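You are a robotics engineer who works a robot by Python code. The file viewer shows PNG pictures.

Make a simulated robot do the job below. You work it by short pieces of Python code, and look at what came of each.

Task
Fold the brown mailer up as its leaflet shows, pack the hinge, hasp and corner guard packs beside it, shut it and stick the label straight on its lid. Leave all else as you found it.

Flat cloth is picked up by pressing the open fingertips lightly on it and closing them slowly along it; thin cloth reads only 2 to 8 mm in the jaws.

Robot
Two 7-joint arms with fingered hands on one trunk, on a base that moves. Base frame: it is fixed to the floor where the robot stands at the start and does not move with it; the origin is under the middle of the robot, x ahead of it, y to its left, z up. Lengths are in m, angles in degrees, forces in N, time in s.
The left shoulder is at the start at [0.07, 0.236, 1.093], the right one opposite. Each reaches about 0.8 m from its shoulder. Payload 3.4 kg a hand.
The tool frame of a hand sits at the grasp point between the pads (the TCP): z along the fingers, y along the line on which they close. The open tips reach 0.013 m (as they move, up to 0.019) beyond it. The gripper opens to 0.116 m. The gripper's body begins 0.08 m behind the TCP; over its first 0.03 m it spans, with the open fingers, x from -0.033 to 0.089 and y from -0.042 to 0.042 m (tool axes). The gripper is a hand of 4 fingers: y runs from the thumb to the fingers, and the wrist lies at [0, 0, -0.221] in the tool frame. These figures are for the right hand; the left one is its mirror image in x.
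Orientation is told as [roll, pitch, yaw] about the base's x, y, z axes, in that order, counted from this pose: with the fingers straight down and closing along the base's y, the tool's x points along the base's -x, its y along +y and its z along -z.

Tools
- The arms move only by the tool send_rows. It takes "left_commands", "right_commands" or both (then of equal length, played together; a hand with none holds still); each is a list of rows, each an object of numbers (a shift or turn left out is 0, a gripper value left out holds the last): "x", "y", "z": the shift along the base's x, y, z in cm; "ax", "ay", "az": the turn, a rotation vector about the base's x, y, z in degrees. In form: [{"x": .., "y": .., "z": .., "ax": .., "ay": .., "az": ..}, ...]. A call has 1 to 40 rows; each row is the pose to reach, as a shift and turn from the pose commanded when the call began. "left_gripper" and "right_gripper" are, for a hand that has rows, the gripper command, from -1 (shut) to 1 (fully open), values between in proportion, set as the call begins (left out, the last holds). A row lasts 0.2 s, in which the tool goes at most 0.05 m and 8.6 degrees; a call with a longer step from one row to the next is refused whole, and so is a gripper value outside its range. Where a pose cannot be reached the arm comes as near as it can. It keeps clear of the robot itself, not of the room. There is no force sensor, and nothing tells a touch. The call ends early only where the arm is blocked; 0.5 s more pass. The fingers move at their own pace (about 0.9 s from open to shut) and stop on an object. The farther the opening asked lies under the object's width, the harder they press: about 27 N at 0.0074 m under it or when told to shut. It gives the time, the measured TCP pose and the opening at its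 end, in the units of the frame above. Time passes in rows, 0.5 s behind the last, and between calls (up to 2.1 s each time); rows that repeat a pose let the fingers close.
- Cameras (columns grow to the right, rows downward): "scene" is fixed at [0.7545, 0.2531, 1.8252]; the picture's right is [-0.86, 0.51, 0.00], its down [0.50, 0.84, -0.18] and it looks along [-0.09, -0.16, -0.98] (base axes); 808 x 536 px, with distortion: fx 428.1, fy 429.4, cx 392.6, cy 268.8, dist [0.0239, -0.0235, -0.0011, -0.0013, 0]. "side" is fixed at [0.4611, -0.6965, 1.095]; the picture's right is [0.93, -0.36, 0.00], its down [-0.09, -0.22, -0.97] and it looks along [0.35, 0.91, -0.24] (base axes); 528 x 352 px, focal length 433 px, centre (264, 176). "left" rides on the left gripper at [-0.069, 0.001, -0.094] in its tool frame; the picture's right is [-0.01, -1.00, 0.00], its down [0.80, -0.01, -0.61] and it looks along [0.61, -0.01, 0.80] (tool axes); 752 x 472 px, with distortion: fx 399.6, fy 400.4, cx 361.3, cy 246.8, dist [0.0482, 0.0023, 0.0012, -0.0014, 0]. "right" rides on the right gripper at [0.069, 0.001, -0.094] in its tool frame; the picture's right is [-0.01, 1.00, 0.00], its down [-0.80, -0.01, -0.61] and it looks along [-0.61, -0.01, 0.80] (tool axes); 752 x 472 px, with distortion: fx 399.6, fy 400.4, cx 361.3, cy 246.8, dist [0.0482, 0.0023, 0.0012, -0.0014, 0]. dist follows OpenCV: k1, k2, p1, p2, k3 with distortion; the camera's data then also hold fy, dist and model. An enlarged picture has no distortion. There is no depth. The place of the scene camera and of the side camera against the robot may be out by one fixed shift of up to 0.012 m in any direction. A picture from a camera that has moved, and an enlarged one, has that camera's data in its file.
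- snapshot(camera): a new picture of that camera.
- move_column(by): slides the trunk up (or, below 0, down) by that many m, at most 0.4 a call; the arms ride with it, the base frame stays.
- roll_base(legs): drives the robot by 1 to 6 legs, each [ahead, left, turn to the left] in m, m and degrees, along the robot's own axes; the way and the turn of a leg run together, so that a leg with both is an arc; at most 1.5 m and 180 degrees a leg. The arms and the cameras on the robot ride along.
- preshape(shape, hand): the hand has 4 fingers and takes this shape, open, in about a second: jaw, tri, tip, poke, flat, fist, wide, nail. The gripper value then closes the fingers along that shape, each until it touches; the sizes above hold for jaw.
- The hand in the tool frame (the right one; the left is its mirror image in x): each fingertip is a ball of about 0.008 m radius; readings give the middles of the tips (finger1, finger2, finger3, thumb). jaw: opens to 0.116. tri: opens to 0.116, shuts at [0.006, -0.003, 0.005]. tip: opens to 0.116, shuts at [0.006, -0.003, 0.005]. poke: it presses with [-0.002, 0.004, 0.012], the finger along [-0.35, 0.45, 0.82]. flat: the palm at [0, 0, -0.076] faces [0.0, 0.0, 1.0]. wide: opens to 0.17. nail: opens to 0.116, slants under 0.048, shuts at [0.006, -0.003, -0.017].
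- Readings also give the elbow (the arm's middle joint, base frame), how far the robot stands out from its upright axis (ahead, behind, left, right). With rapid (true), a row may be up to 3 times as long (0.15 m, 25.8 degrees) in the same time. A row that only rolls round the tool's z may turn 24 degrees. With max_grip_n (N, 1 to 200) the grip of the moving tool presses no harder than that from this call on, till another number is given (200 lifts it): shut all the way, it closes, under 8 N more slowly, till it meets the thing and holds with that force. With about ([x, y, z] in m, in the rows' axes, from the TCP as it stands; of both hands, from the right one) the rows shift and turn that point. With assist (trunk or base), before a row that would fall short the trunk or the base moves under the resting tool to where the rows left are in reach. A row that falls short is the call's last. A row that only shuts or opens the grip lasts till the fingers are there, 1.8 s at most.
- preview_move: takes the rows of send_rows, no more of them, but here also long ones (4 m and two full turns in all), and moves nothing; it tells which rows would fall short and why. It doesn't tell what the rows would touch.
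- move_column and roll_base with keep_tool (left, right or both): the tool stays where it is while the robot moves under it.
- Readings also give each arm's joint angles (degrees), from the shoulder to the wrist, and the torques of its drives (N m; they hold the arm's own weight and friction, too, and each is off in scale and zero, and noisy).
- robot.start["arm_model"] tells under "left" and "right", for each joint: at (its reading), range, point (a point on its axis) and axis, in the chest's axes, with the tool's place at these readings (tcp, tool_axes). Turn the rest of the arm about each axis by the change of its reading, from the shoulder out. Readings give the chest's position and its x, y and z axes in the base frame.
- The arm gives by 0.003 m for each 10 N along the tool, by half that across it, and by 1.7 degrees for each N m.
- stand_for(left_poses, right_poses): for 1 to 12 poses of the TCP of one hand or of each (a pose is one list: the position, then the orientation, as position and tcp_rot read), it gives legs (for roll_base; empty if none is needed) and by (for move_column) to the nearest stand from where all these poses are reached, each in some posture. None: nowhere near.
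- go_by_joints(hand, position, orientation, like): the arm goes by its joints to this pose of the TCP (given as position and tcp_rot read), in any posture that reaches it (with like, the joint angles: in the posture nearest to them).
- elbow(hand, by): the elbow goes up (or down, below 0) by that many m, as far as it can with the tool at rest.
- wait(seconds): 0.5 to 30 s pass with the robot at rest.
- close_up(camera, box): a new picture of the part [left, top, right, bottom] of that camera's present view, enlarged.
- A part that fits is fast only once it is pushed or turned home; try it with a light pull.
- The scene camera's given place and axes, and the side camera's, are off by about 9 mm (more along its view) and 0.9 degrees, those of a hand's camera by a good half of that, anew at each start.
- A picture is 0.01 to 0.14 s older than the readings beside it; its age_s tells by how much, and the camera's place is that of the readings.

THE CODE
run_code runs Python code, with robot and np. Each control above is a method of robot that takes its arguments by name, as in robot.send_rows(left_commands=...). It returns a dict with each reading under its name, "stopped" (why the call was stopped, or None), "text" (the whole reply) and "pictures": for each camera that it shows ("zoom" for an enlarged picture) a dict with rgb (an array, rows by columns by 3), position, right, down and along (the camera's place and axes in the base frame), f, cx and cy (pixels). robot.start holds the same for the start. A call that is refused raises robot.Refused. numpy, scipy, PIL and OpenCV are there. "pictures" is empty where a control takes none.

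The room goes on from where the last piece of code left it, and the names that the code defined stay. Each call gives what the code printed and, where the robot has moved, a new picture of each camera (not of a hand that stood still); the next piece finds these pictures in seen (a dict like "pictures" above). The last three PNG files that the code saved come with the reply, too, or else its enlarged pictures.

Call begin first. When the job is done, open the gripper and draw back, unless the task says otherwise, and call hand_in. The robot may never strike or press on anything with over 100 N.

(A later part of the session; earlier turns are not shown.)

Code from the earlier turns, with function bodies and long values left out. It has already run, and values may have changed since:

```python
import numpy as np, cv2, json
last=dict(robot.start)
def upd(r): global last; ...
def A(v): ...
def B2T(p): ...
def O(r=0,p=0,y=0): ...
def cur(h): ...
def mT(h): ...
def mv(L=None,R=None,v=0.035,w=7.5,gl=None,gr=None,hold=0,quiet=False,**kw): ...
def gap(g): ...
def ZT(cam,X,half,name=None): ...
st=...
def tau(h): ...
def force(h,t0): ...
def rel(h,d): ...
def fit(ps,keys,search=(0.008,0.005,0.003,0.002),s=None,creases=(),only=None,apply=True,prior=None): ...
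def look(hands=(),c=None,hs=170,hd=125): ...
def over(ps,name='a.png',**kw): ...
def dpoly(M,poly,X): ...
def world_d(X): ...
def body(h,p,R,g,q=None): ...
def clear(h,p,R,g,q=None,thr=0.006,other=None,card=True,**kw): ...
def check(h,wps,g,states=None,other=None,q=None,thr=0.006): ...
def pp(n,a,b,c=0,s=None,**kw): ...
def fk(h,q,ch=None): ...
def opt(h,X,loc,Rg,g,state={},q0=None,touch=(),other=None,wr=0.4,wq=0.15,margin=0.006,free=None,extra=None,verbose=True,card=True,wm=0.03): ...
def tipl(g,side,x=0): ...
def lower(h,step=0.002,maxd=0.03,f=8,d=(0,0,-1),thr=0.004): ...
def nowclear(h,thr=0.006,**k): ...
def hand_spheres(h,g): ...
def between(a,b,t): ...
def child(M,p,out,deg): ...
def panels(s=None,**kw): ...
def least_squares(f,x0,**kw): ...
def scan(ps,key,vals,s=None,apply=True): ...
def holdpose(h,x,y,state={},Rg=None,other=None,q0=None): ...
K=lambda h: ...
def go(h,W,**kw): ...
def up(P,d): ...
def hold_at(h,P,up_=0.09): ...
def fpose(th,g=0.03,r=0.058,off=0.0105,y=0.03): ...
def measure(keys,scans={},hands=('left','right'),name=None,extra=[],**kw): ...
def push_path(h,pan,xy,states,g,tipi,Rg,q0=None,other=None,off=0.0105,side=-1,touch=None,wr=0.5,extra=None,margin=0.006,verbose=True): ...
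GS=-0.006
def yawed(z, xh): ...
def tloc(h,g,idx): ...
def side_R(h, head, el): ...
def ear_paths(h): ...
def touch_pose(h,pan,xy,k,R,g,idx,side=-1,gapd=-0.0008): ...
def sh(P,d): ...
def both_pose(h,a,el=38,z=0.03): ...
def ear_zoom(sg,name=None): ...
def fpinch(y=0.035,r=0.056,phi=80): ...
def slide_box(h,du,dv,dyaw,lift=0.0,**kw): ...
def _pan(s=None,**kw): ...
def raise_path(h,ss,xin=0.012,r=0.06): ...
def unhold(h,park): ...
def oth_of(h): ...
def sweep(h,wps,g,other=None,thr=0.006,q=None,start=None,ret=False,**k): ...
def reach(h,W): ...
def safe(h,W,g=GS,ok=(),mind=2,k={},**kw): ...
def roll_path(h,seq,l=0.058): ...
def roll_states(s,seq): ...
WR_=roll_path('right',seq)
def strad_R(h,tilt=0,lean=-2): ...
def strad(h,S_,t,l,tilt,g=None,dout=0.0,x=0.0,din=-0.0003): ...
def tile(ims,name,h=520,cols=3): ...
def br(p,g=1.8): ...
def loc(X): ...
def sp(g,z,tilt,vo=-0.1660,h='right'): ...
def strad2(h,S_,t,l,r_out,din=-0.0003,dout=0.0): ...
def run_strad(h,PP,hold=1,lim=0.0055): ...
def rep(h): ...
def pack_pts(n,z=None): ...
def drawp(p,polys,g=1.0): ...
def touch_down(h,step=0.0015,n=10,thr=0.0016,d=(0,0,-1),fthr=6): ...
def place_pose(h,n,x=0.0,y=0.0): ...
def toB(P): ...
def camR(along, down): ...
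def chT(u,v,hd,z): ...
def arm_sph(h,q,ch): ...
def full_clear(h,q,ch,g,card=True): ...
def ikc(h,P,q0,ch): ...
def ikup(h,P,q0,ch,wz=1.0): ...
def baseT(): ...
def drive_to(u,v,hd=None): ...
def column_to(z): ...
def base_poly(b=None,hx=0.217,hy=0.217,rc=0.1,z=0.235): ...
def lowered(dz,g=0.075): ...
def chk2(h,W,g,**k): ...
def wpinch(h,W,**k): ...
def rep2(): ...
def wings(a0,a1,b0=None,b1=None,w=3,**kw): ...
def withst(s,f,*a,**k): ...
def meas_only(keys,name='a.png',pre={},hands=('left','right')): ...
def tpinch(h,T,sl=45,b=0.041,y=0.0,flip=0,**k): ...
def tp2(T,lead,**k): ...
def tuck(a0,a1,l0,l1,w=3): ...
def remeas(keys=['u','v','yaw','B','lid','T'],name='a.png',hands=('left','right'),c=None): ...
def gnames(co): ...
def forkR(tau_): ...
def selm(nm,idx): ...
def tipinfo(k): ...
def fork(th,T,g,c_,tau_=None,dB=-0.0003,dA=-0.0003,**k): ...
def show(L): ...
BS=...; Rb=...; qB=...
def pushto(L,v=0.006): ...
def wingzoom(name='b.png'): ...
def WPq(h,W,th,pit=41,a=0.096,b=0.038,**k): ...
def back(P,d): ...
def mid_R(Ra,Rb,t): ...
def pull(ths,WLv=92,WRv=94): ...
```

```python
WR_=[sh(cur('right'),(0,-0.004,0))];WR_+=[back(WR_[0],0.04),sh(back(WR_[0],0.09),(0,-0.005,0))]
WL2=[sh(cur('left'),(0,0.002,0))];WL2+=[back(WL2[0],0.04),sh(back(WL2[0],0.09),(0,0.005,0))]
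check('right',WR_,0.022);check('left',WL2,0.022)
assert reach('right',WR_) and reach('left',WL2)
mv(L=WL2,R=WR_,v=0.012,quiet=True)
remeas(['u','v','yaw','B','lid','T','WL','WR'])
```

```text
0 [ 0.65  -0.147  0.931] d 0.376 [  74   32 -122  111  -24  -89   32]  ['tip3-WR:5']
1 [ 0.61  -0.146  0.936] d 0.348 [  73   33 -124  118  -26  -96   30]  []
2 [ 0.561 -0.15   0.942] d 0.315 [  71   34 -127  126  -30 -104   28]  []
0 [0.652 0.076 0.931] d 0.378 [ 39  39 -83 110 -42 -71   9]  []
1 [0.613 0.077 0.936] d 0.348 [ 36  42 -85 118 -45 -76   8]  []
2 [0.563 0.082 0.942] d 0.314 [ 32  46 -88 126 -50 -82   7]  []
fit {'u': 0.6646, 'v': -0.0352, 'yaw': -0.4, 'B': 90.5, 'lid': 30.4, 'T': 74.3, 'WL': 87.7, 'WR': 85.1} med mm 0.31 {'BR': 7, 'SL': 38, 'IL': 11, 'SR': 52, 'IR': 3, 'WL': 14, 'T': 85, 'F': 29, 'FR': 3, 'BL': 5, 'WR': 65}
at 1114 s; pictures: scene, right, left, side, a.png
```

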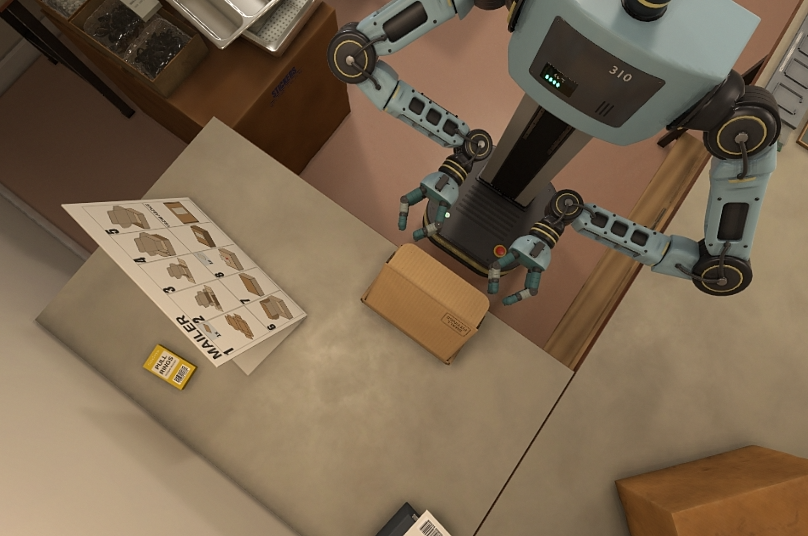

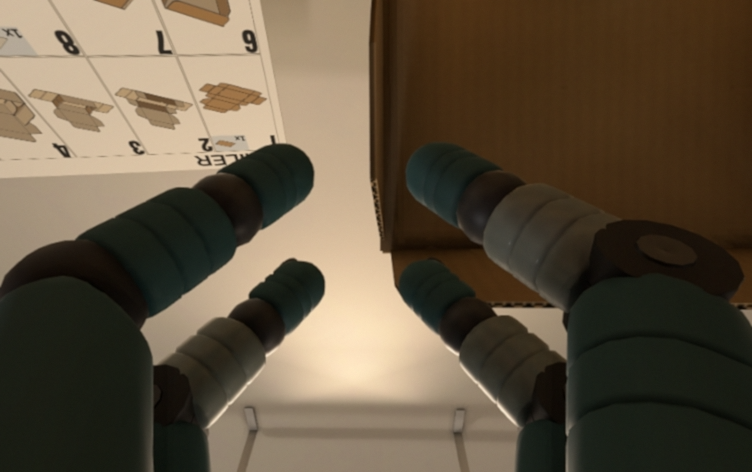

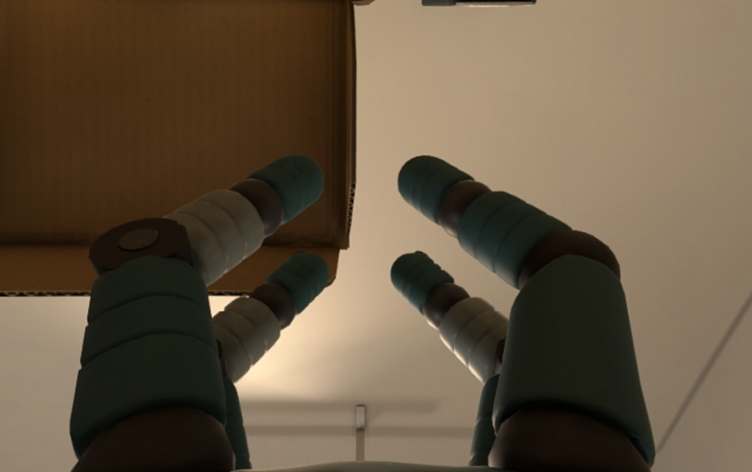

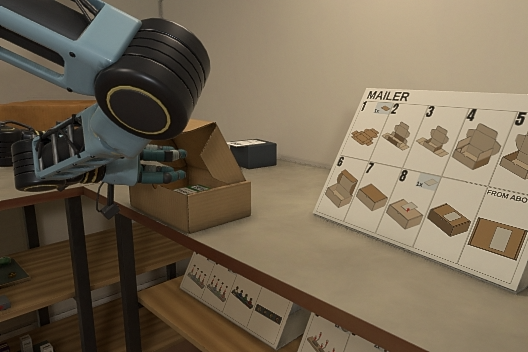

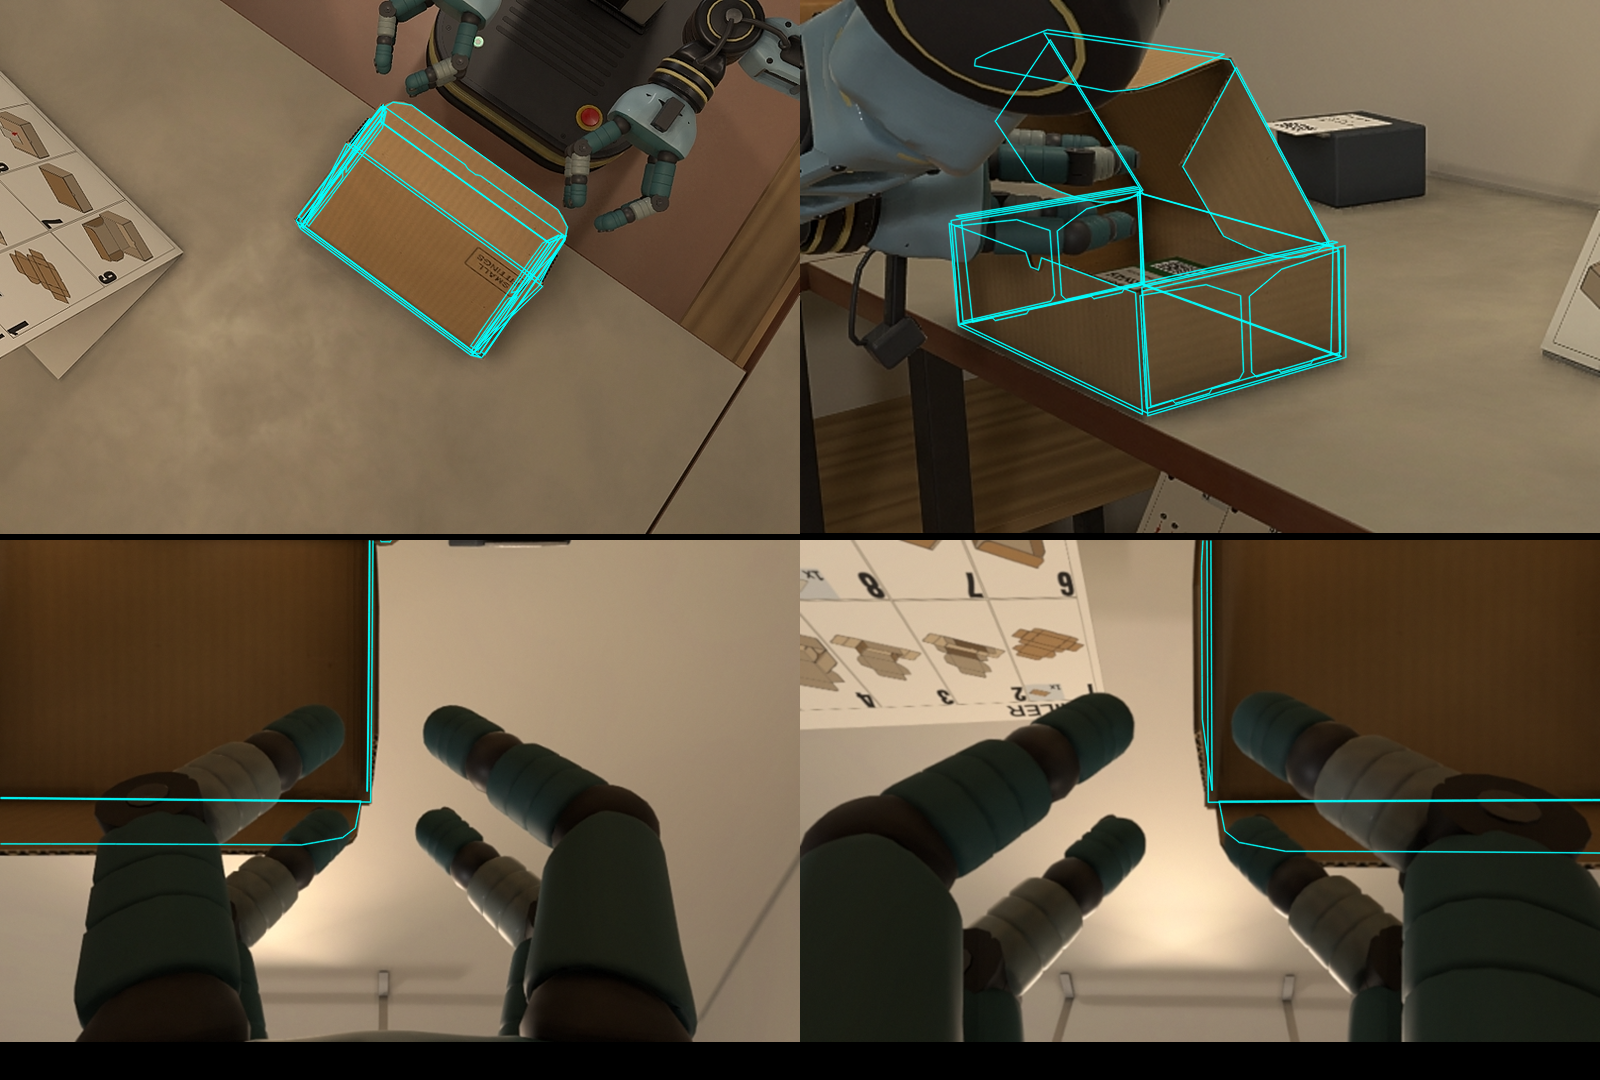

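```python
st.update(WL=87,WR=84,T=73)
WR_=[(A([0.555,-0.17,0.99]),mid_R(cur('right')[1],O(0,0,0),0.5)),(A([0.50,-0.15,1.02]),O(0,0,-20)),(A([0.47,-0.10,1.03]),O(0,0,-70))]
WL2=[(A([0.555,0.12,0.98]),mid_R(cur('left')[1],O(0,0,180),0.5)),(A([0.50,0.16,0.96]),O(0,0,180))]
check('right',WR_,0.022);check('left',WL2,0.022)
print(reach('right',WR_),reach('left',WL2))
print(BS[0],BS[1].round(2),qB.round(0))
```

```text
0 [ 0.555 -0.17   0.99 ] d 0.254 [ 80  53 -93 140  36 -87   0]  []
1 [ 0.5  -0.15  1.02] d 0.342 [  83   43  -76  119   90 -100    6]  []
2 [ 0.47 -0.1   1.03] d 0.337 [  85   33  -77  120   91 -101   67]  []
0 [0.555 0.12  0.98 ] d 0.251 [ 46  53 -62 140  26 -91 -18]  []
1 [0.5  0.16 0.96] d 0.325 [  51   52  -52  124   73 -106  -29]  []
True True
[ 0.7775 -0.0359  0.8286] [[-0.98  0.   -0.22]
 [ 0.16  0.72 -0.68]
 [ 0.16 -0.7  -0.7 ]] [ 55.  10. -75.  38. 112. -67.  93.]
at 1114 s; pictures: scene, side
```

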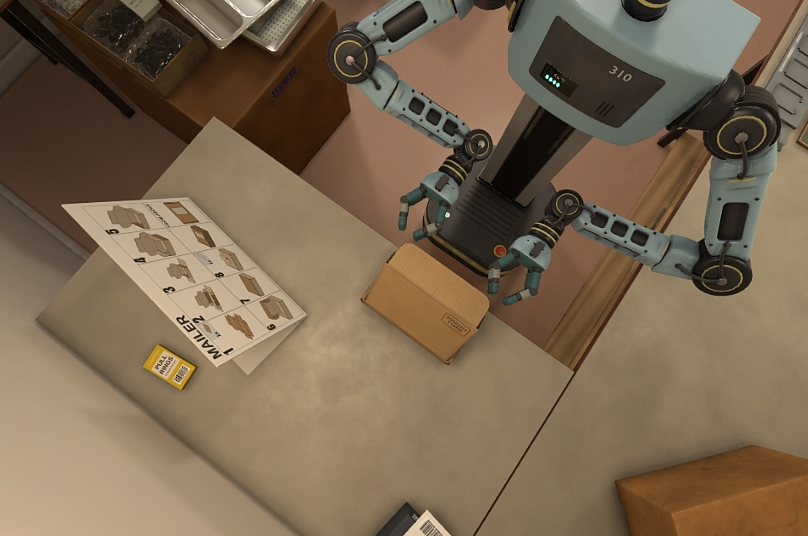

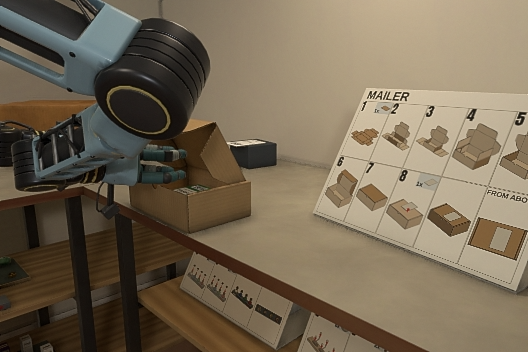

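```python
mv(L=WL2,R=WR_,quiet=True)
column_to(1.26)
def ride(h,d,g):
    q=A(last[h+'_joint angles']);p,R=mT(h);X,r,nm=body(h,p,R,g,q);out={}
    for t in np.linspace(0,1,8):
        Y=X+A(d)*t;D=world_d(Y)
        for n,(M,poly) in panels().items(): D[n]=dpoly(M,poly,Y)
        for n,dd in D.items():
            dd=dd-r;i=dd.argmin()
            if dd[i]<0.07 and (n not in out or dd[i]<out[n][0]): out[n]=(round(dd[i],3),nm[i])
    print(h,p.round(3),'elbow',B2T(A(last[h+'_elbow'])).round(3) if h+'_elbow' in last else '',out)
ride('left',(0.21,0,0),0.022);ride('right',(0.21,0,0),0.022)
```

```text
chest [0.1169, 0.0142, 1.2556] None
left [0.5   0.16  1.007] elbow [0.338 0.41  1.157] {'T': (np.float64(0.051), 'prox1'), 'lid': (np.float64(0.048), 'prox0'), 'WL': (np.float64(0.051), 'mid1')}
right [ 0.469 -0.101  1.077] elbow [ 0.425 -0.399  1.245] {'T': (np.float64(0.057), 'nail0'), 'lid': (np.float64(0.058), 'nail2'), 'WR': (np.float64(0.066), 'nail2')}
at 1120 s; pictures: scene, right, left, side
```

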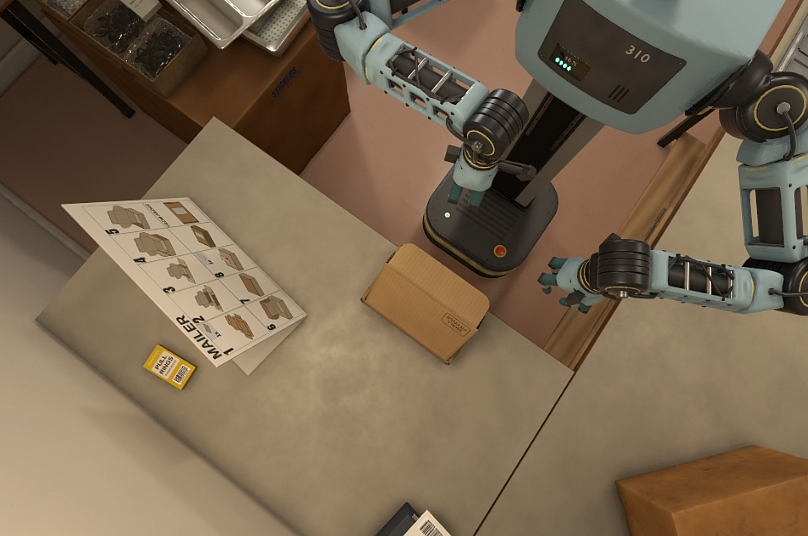

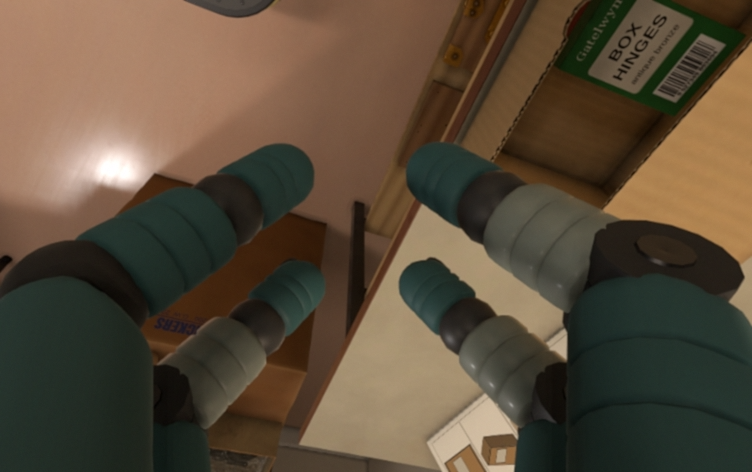

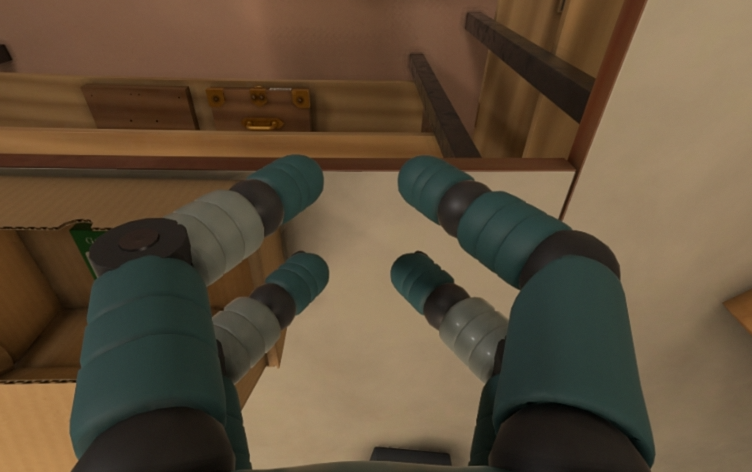

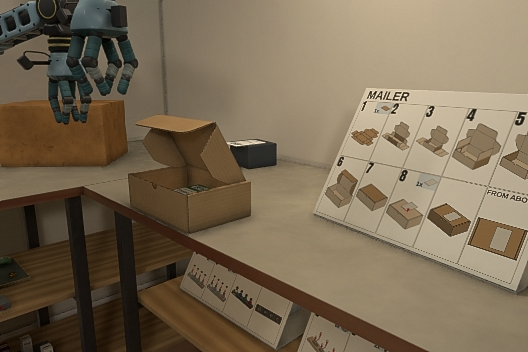

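```python
drive_to(0.32,-0.036,0)
remeas(['u','v','yaw','B','lid','T','F'])
BS=touch_pose('left','B',(0.030,0),dict(B=88),Rb if False else BS[1],GS,[0,1,2,3],gapd=0.0005) if False else BS
M=panels()['B'][0];print('B wall',M[:3,3].round(4),M[:3,2].round(2))
print('BS clear',clear('left',*BS,GS,None,0.02))
WB=[(A([0.80,0.14,0.97]),mid_R(O(0,0,180),BS[1],0.5)),(A([0.81,0.05,0.89]),BS[1]),sh(BS,(0.025,0.005,0.005)),BS]
check('left',WB,GS);print(reach('left',WB))
```

```text
base [ 0.323 -0.039  0.1  ] None
fit {'u': 0.664, 'v': -0.0348, 'yaw': -0.5, 'B': 90.1, 'lid': 30.7, 'T': 73.5, 'F': 89.3} med mm 0.30 {'floor': 1, 'BL': 15, 'BR': 9, 'SL': 77, 'IL': 26, 'SR': 50, 'IR': 3, 'WL': 90, 'T': 138, 'F': 72, 'FR': 5, 'WR': 68, 'FL': 2}
B wall [ 0.7407 -0.0354  0.7985] [-1.    0.01 -0.  ]
BS clear ['nail0-table:13', 'tip1-B:7', 'mid2-lid:14']
0 [0.8  0.14 0.97] d 0.52 [  60   27  -53   64   83 -114   26]  []
1 [0.81 0.05 0.89] d 0.512 [ 40  26 -42  67  88 -85 105]  []
2 [ 0.802 -0.031  0.834] d 0.537 [ 40  14 -47  56  83 -77 102]  []
3 [ 0.777 -0.036  0.829] d 0.519 [ 35  17 -48  64  82 -75 106]  []
True
at 1123 s; pictures: scene, right, left, side, a.png
```

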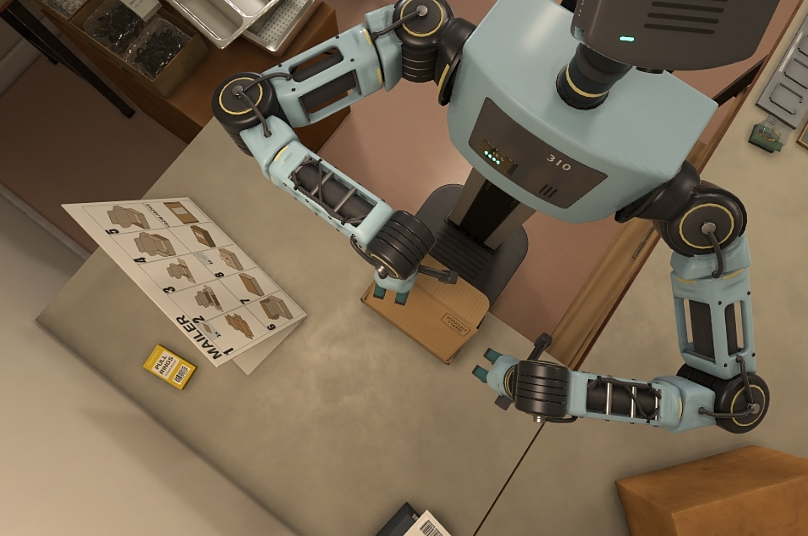

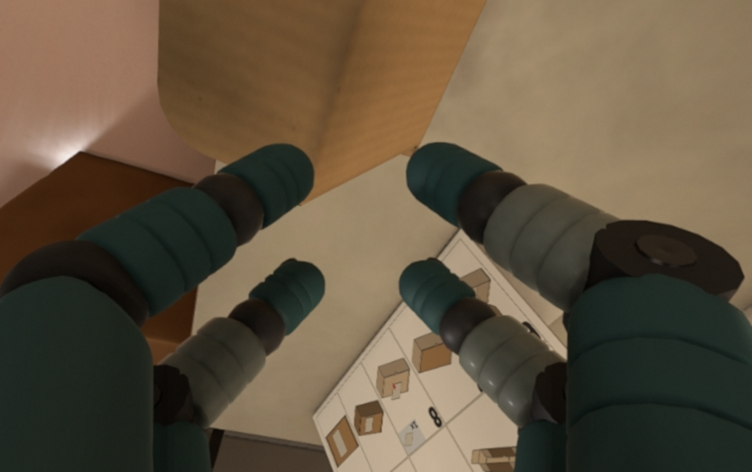

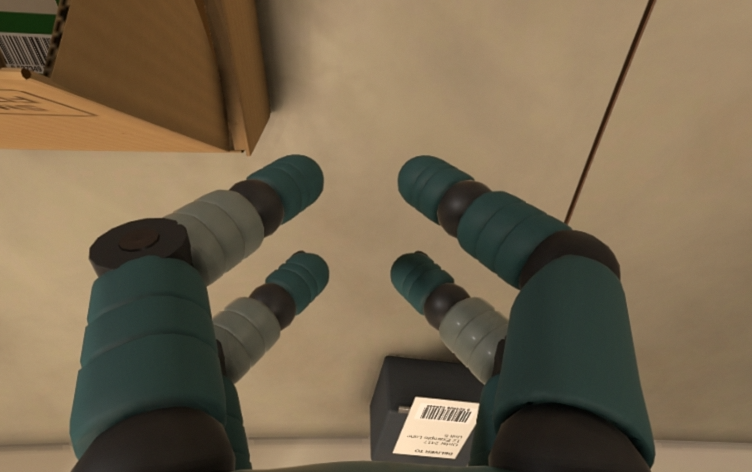

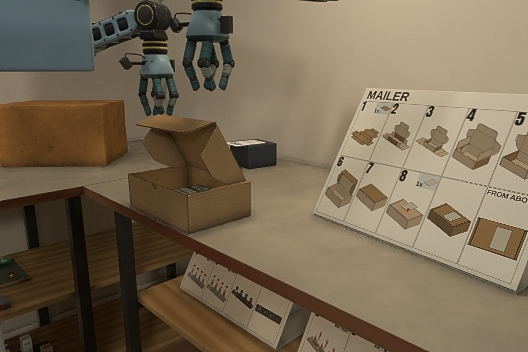

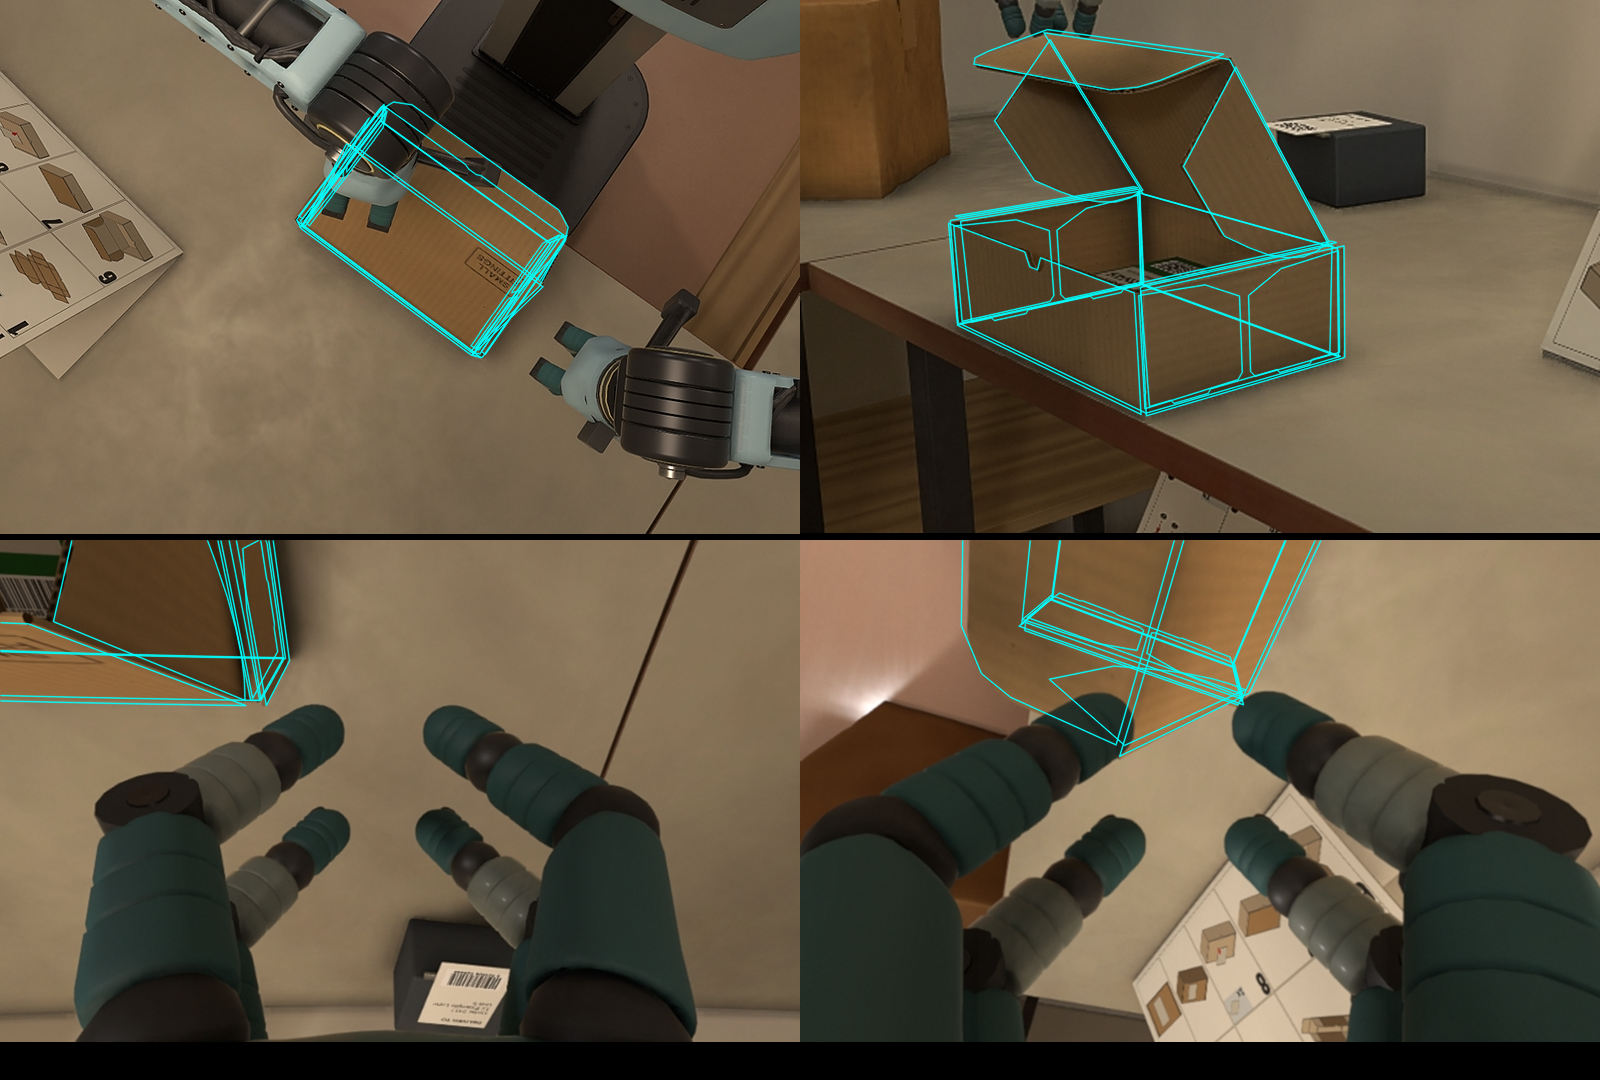

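```python
BS2=sh(BS,(-0.003,0.001,-0.002))
print(clear('left',*BS2,GS,None,0.02),clear('left',*BS2,GS,None,0.02,B=85.5,lid=70))
WB=[(A([0.79,0.14,0.95]),mid_R(O(0,0,180),BS[1],0.5)),(A([0.805,0.05,0.88]),BS[1]),sh(BS2,(0.022,0.005,0.005)),BS2]
safe('left',WB[:-1],g=GS,gl=-1,v=0.025,max_grip_n=10)
go('left',[BS2],v=0.006,hold=1)
PH1=[fork(t,73,0.102,0.04,-3) for t in (31,38,46)]
show(PH1)
PH2=[fork(t,T_,0.052,c,B=b_) for t,T_,c,b_ in ((46,73,.038,90),(47,88,.041,88),(49,98,.044,86.5),(52,104,.046,86),(58,104,.046,86),(63,104,.046,86),(67,104,.046,86),(70,101,.046,86))]
show(PH2)
```

```text
['nail0-table:11', 'nail1-floor:18', 'tip1-B:4', 'mid2-lid:11'] ['nail0-table:11', 'nail1-floor:18', 'tip2-B:2', 'mid2-lid:6']
left p [ 0.7753 -0.0347  0.8251] rpy [-45.    9.   -9.1] err mm [ 0.8  0.2 -1.5] deg 0.1 gap 0.0001 q [43.5, 22.7, -65.6, 65.5, 97.6, -65.0, 106.4]
31 73 [ 0.634 -0.035  0.979] tilt -3.0 dB 10.4 b 89 tip-F [  9.2 111.5] [ 76  19 -89 116  80 -93  97] ['tip1-lid:-1']
38 73 [ 0.622 -0.034  0.973] tilt -3.0 dB 11.0 b 86 tip-F [-3.4 93.1] [ 75  19 -90 118  78 -92  99] ['tip1-lid:-1']
46 73 [ 0.61  -0.034  0.964] tilt -3.0 dB 18.2 b 78 tip-F [-14.9  70.4] [ 74  19 -91 120  77 -91 101] ['tip1-lid:-1']
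46 73 [ 0.636 -0.035  0.97 ] tilt -11.2 dB -0.4 b 38 tip-F [-14.7  70.4] [ 74  19 -88 109  86 -92  91] ['nail1-lid:-1', 'nail3-T:-1']
47 88 [ 0.637 -0.035  0.961] tilt -3.7 dB -0.3 b 32 tip-F [-2.6 53. ] [ 75  19 -91 114  78 -91  96] ['nail1-lid:-1', 'tip3-T:-1']
49 98 [ 0.638 -0.035  0.953] tilt 2.2 dB -0.3 b 35 tip-F [ 7.  39.8] [ 75  19 -94 118  72 -90 100] ['nail1-lid:-1', 'tip3-T:-0']
52 104 [ 0.636 -0.035  0.944] tilt 8.0 dB -0.3 b 37 tip-F [12.1 28.4] [ 75  18 -97 121  64 -90 105] ['tip1-lid:-1', 'tip3-T:-0']
58 104 [ 0.629 -0.035  0.932] tilt 14.0 dB -0.3 b 37 tip-F [ 9.8 13. ] [  75   16 -101  124   56  -90  111] ['tip1-lid:-1', 'tip3-T:-0']
63 104 [ 0.624 -0.034  0.922] tilt 19.0 dB -0.3 b 37 tip-F [ 9.2 -0. ] [  74   14 -105  125   49  -92  115] ['tip0-lid:-1', 'tip2-T:-1']
67 104 [ 0.621 -0.034  0.913] tilt 23.0 dB -0.3 b 37 tip-F [  9.5 -10.4] [  74   13 -109  126   44  -93  119] ['tip0-lid:-1', 'tip3-T:-0']
70 101 [ 0.618 -0.034  0.909] tilt 23.0 dB -0.3 b 34 tip-F [  6.7 -17.7] [  73   12 -110  126   43  -93  120] ['nail2-F:4', 'nail1-lid:-1', 'tip3-T:-0']
at 1131 s; pictures: scene, left, side
```

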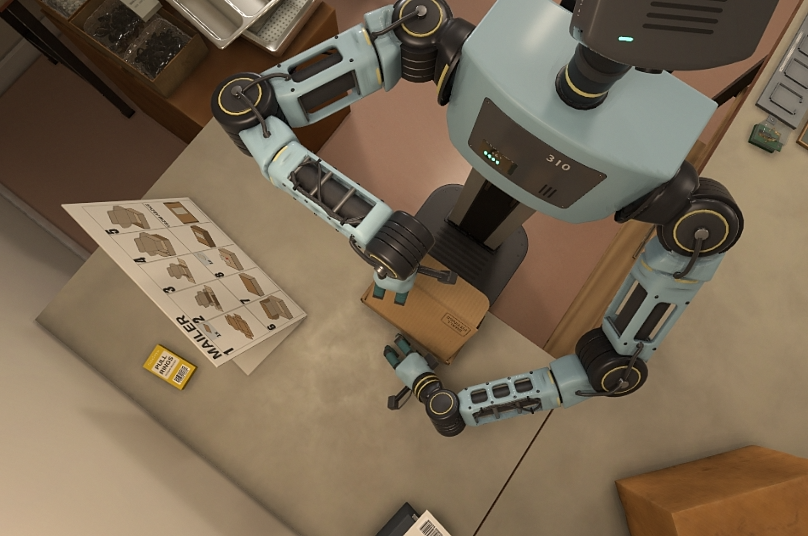

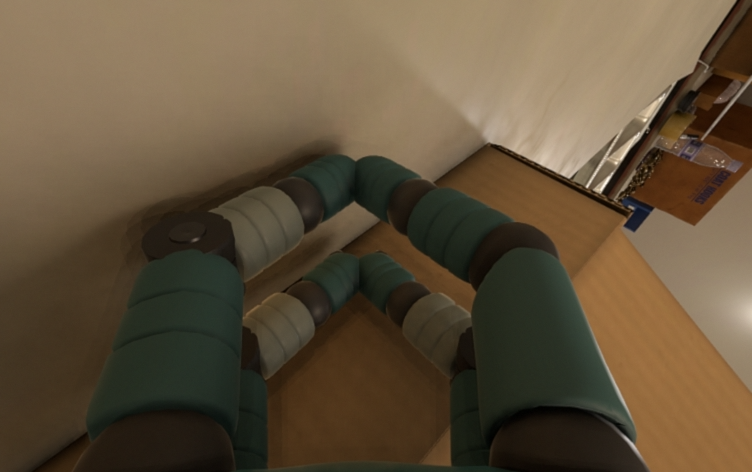

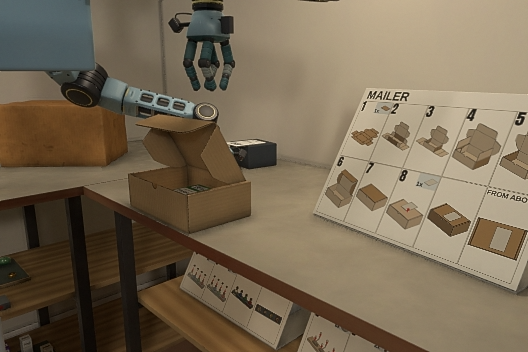

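```python
PH3=[fork(t,T_,0.052,c,B=b_) for t,T_,c,b_ in ((31,73.5,.038,90),(35,76,.0385,90),(39,80,.039,89.5),(43,86,.0405,88.5),(47,95,.043,87),(52,104,.046,86))]
show(PH3)
P0=PH3[0][0]
WFk=[(back(P0,0.09)[0],mid_R(cur('right')[1],P0[1],0.8)),back(P0,0.04),back(P0,0.012),back(P0,0.003)]
check('right',WFk,0.052,other=oth_of('right'));sweep('right',WFk,0.052,oth_of('right'));print(reach('right',WFk+[x[0] for x in PH3+PH2[4:]]))
```

```text
31 74 [ 0.665 -0.035  0.993] tilt -26.0 dB -0.2 b 38 tip-F [  9.5 110.9] [ 75  15 -84  91 101 -99  78] ['nail0-lid:-1', 'nail2-T:-0']
35 76 [ 0.656 -0.035  0.987] tilt -20.9 dB -0.2 b 39 tip-F [ 3.1 97.8] [ 75  17 -85  98  96 -96  82] ['nail1-lid:-1', 'nail3-T:-0']
39 80 [ 0.649 -0.035  0.979] tilt -14.7 dB -0.3 b 40 tip-F [-0.6 82.7] [ 75  18 -87 104  91 -93  86] ['nail1-lid:-1', 'nail3-T:-0']
43 86 [ 0.643 -0.035  0.97 ] tilt -8.5 dB -0.2 b 32 tip-F [-0.6 65.8] [ 76  19 -89 110  85 -91  91] ['nail0-lid:-1', 'tip2-T:-0']
47 95 [ 0.64  -0.035  0.958] tilt -1.0 dB -0.2 b 34 tip-F [ 4.9 47.3] [ 76  19 -93 115  76 -89  97] ['nail1-lid:-1', 'tip2-T:-0']
52 104 [ 0.636 -0.035  0.944] tilt 8.0 dB -0.3 b 37 tip-F [12.1 28.4] [ 77  18 -98 121  65 -88 105] ['tip1-lid:-1', 'tip3-T:-0']
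0 [ 0.704 -0.035  1.074] d 0.461 [  84   13  -79   86  104 -106   73]  []
1 [ 0.682 -0.035  1.029] d 0.456 [  79   14  -81   88  104 -102   77]  []
2 [ 0.67  -0.035  1.004] d 0.449 [  76   15  -83   90  102 -100   77]  []
3 [ 0.666 -0.035  0.996] d 0.446 [ 75  15 -84  91 101 -99  77]  ['nail0-lid:2', 'nail2-T:2']
sweep right [(2.0, 'nail0-lid wp3'), (2.0, 'nail2-T wp3')]
True
at 1131 s; pictures: scene, side
```

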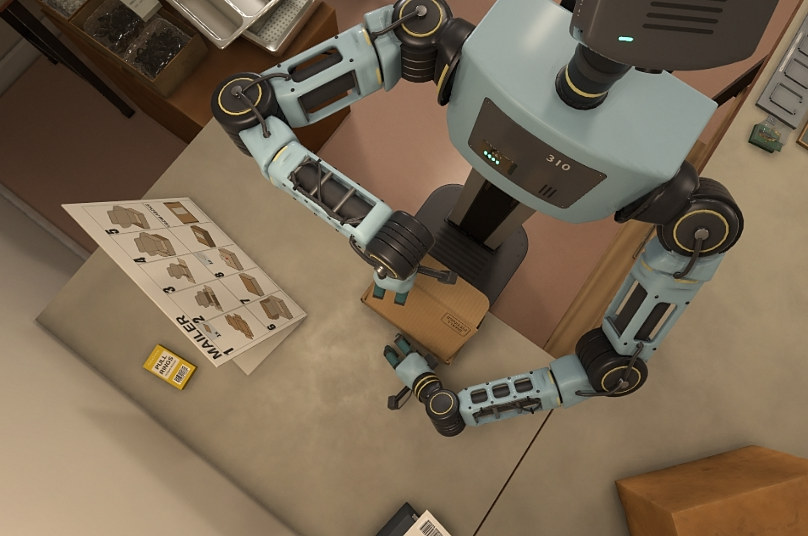

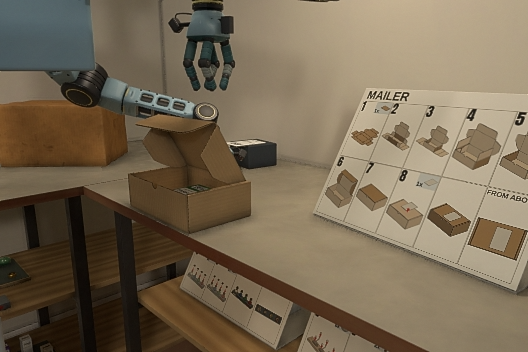

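```python
go('right',WFk[:2],gr=gap(0.052),v=0.02,quiet=True,max_grip_n=25)
go('right',WFk[2:],v=0.006,hold=1)
t0=tau('right');tL=tau('left')
def sidezoom(name='a.png',c=None,half=60):
    c=pp('lid',0.149,0) if c is None else c
    p=ZT('side',c,half);tile([br(p,1.5),br(ZT('scene',c,75),1.3)],name,h=520,cols=2);return p
sidezoom()
```

```text
right p [ 0.668  -0.0351  0.9977] rpy [-25.9  -0.2 -90.6] err mm [ 2.  -0.3  1.7] deg 0.3 gap 0.0516 q [77.6, 16.0, -86.5, 91.8, 103.0, -96.5, 77.3]
at 1135 s; pictures: scene, right, side, a.png
```

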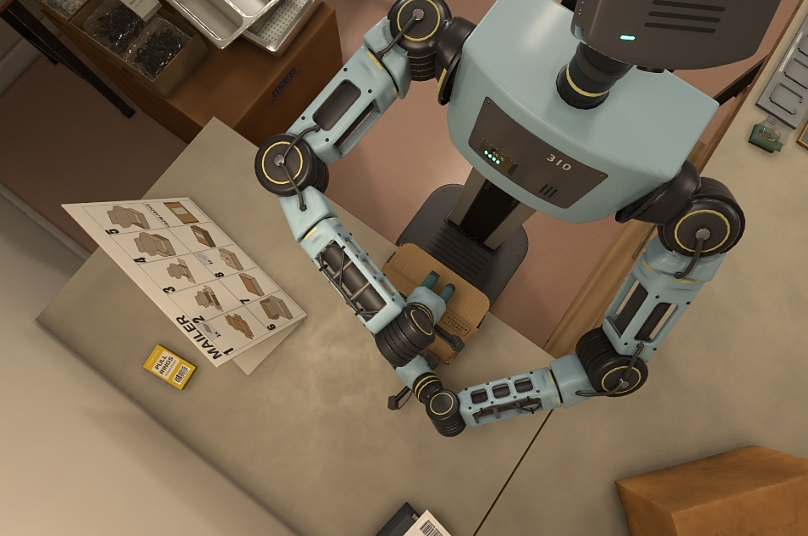

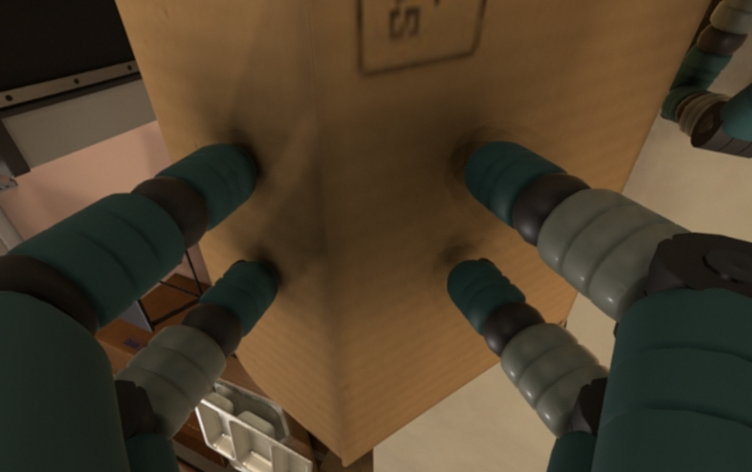

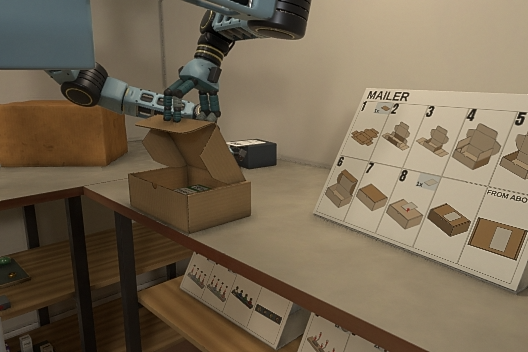

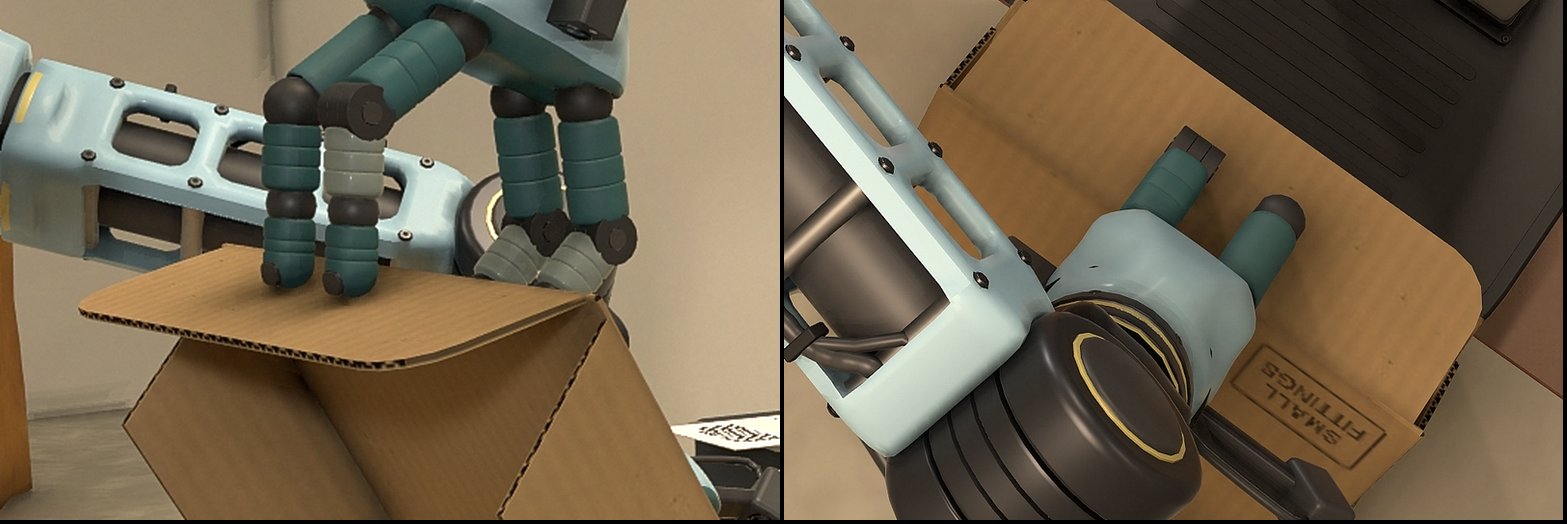

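```python
L1=[fork(t,T_,0.052,c,B=b_) for t,T_,c,b_ in ((32,73.5,.038,90),(36,74,.038,90),(41,75,.038,90),(44,83,.040,89),(47,92,.042,88))]
pushto(L1,v=0.005)
stc=dict(st)
def chkm(name='a.png'):
    ps=look((),hs=150,hd=110)+[ZT('side',pp('T',0.04,0),65)]
    s_=fit(ps,['u','yaw','B','lid','T','F'],apply=False,search=(0.010,0.006,0.003,0.002))
    print('theta %.1f'%(s_['lid']+s_['B']-90),'tip',tipinfo(s_),'cmd',{k:round(float(st[k]),3) for k in ('u','B','lid','T')},'FL',force('left',tL).round(1))
    withst(s_,lambda:over(ps,name)) if False else None
    old=dict(st);st.update(s_);over(ps,name);st.update(old);return s_
s_=chkm()
```

```text
err [2.1 0.5 1. ] F [-2.2 -0.1  3. ] 0.0516 L err [ 0.7  0.7 -1.2]
fit {'u': 0.6702, 'yaw': -0.2, 'B': 92.4, 'lid': 46.4, 'T': 96.0, 'F': 88.9} med mm 0.22 {'F': 75, 'BL': 4, 'BR': 9, 'SL': 49, 'IL': 23, 'SR': 44, 'IR': 3, 'T': 97, 'FR': 4, 'FL': 10, 'WL': 40, 'WR': 36}
theta 48.8 tip [-1.9 41.8] cmd {'u': 0.664, 'B': 88.0, 'lid': 49.0, 'T': 92.0} FL [-0.3 -0.6 -1.1]
at 1138 s; pictures: scene, right, side, a.png
```

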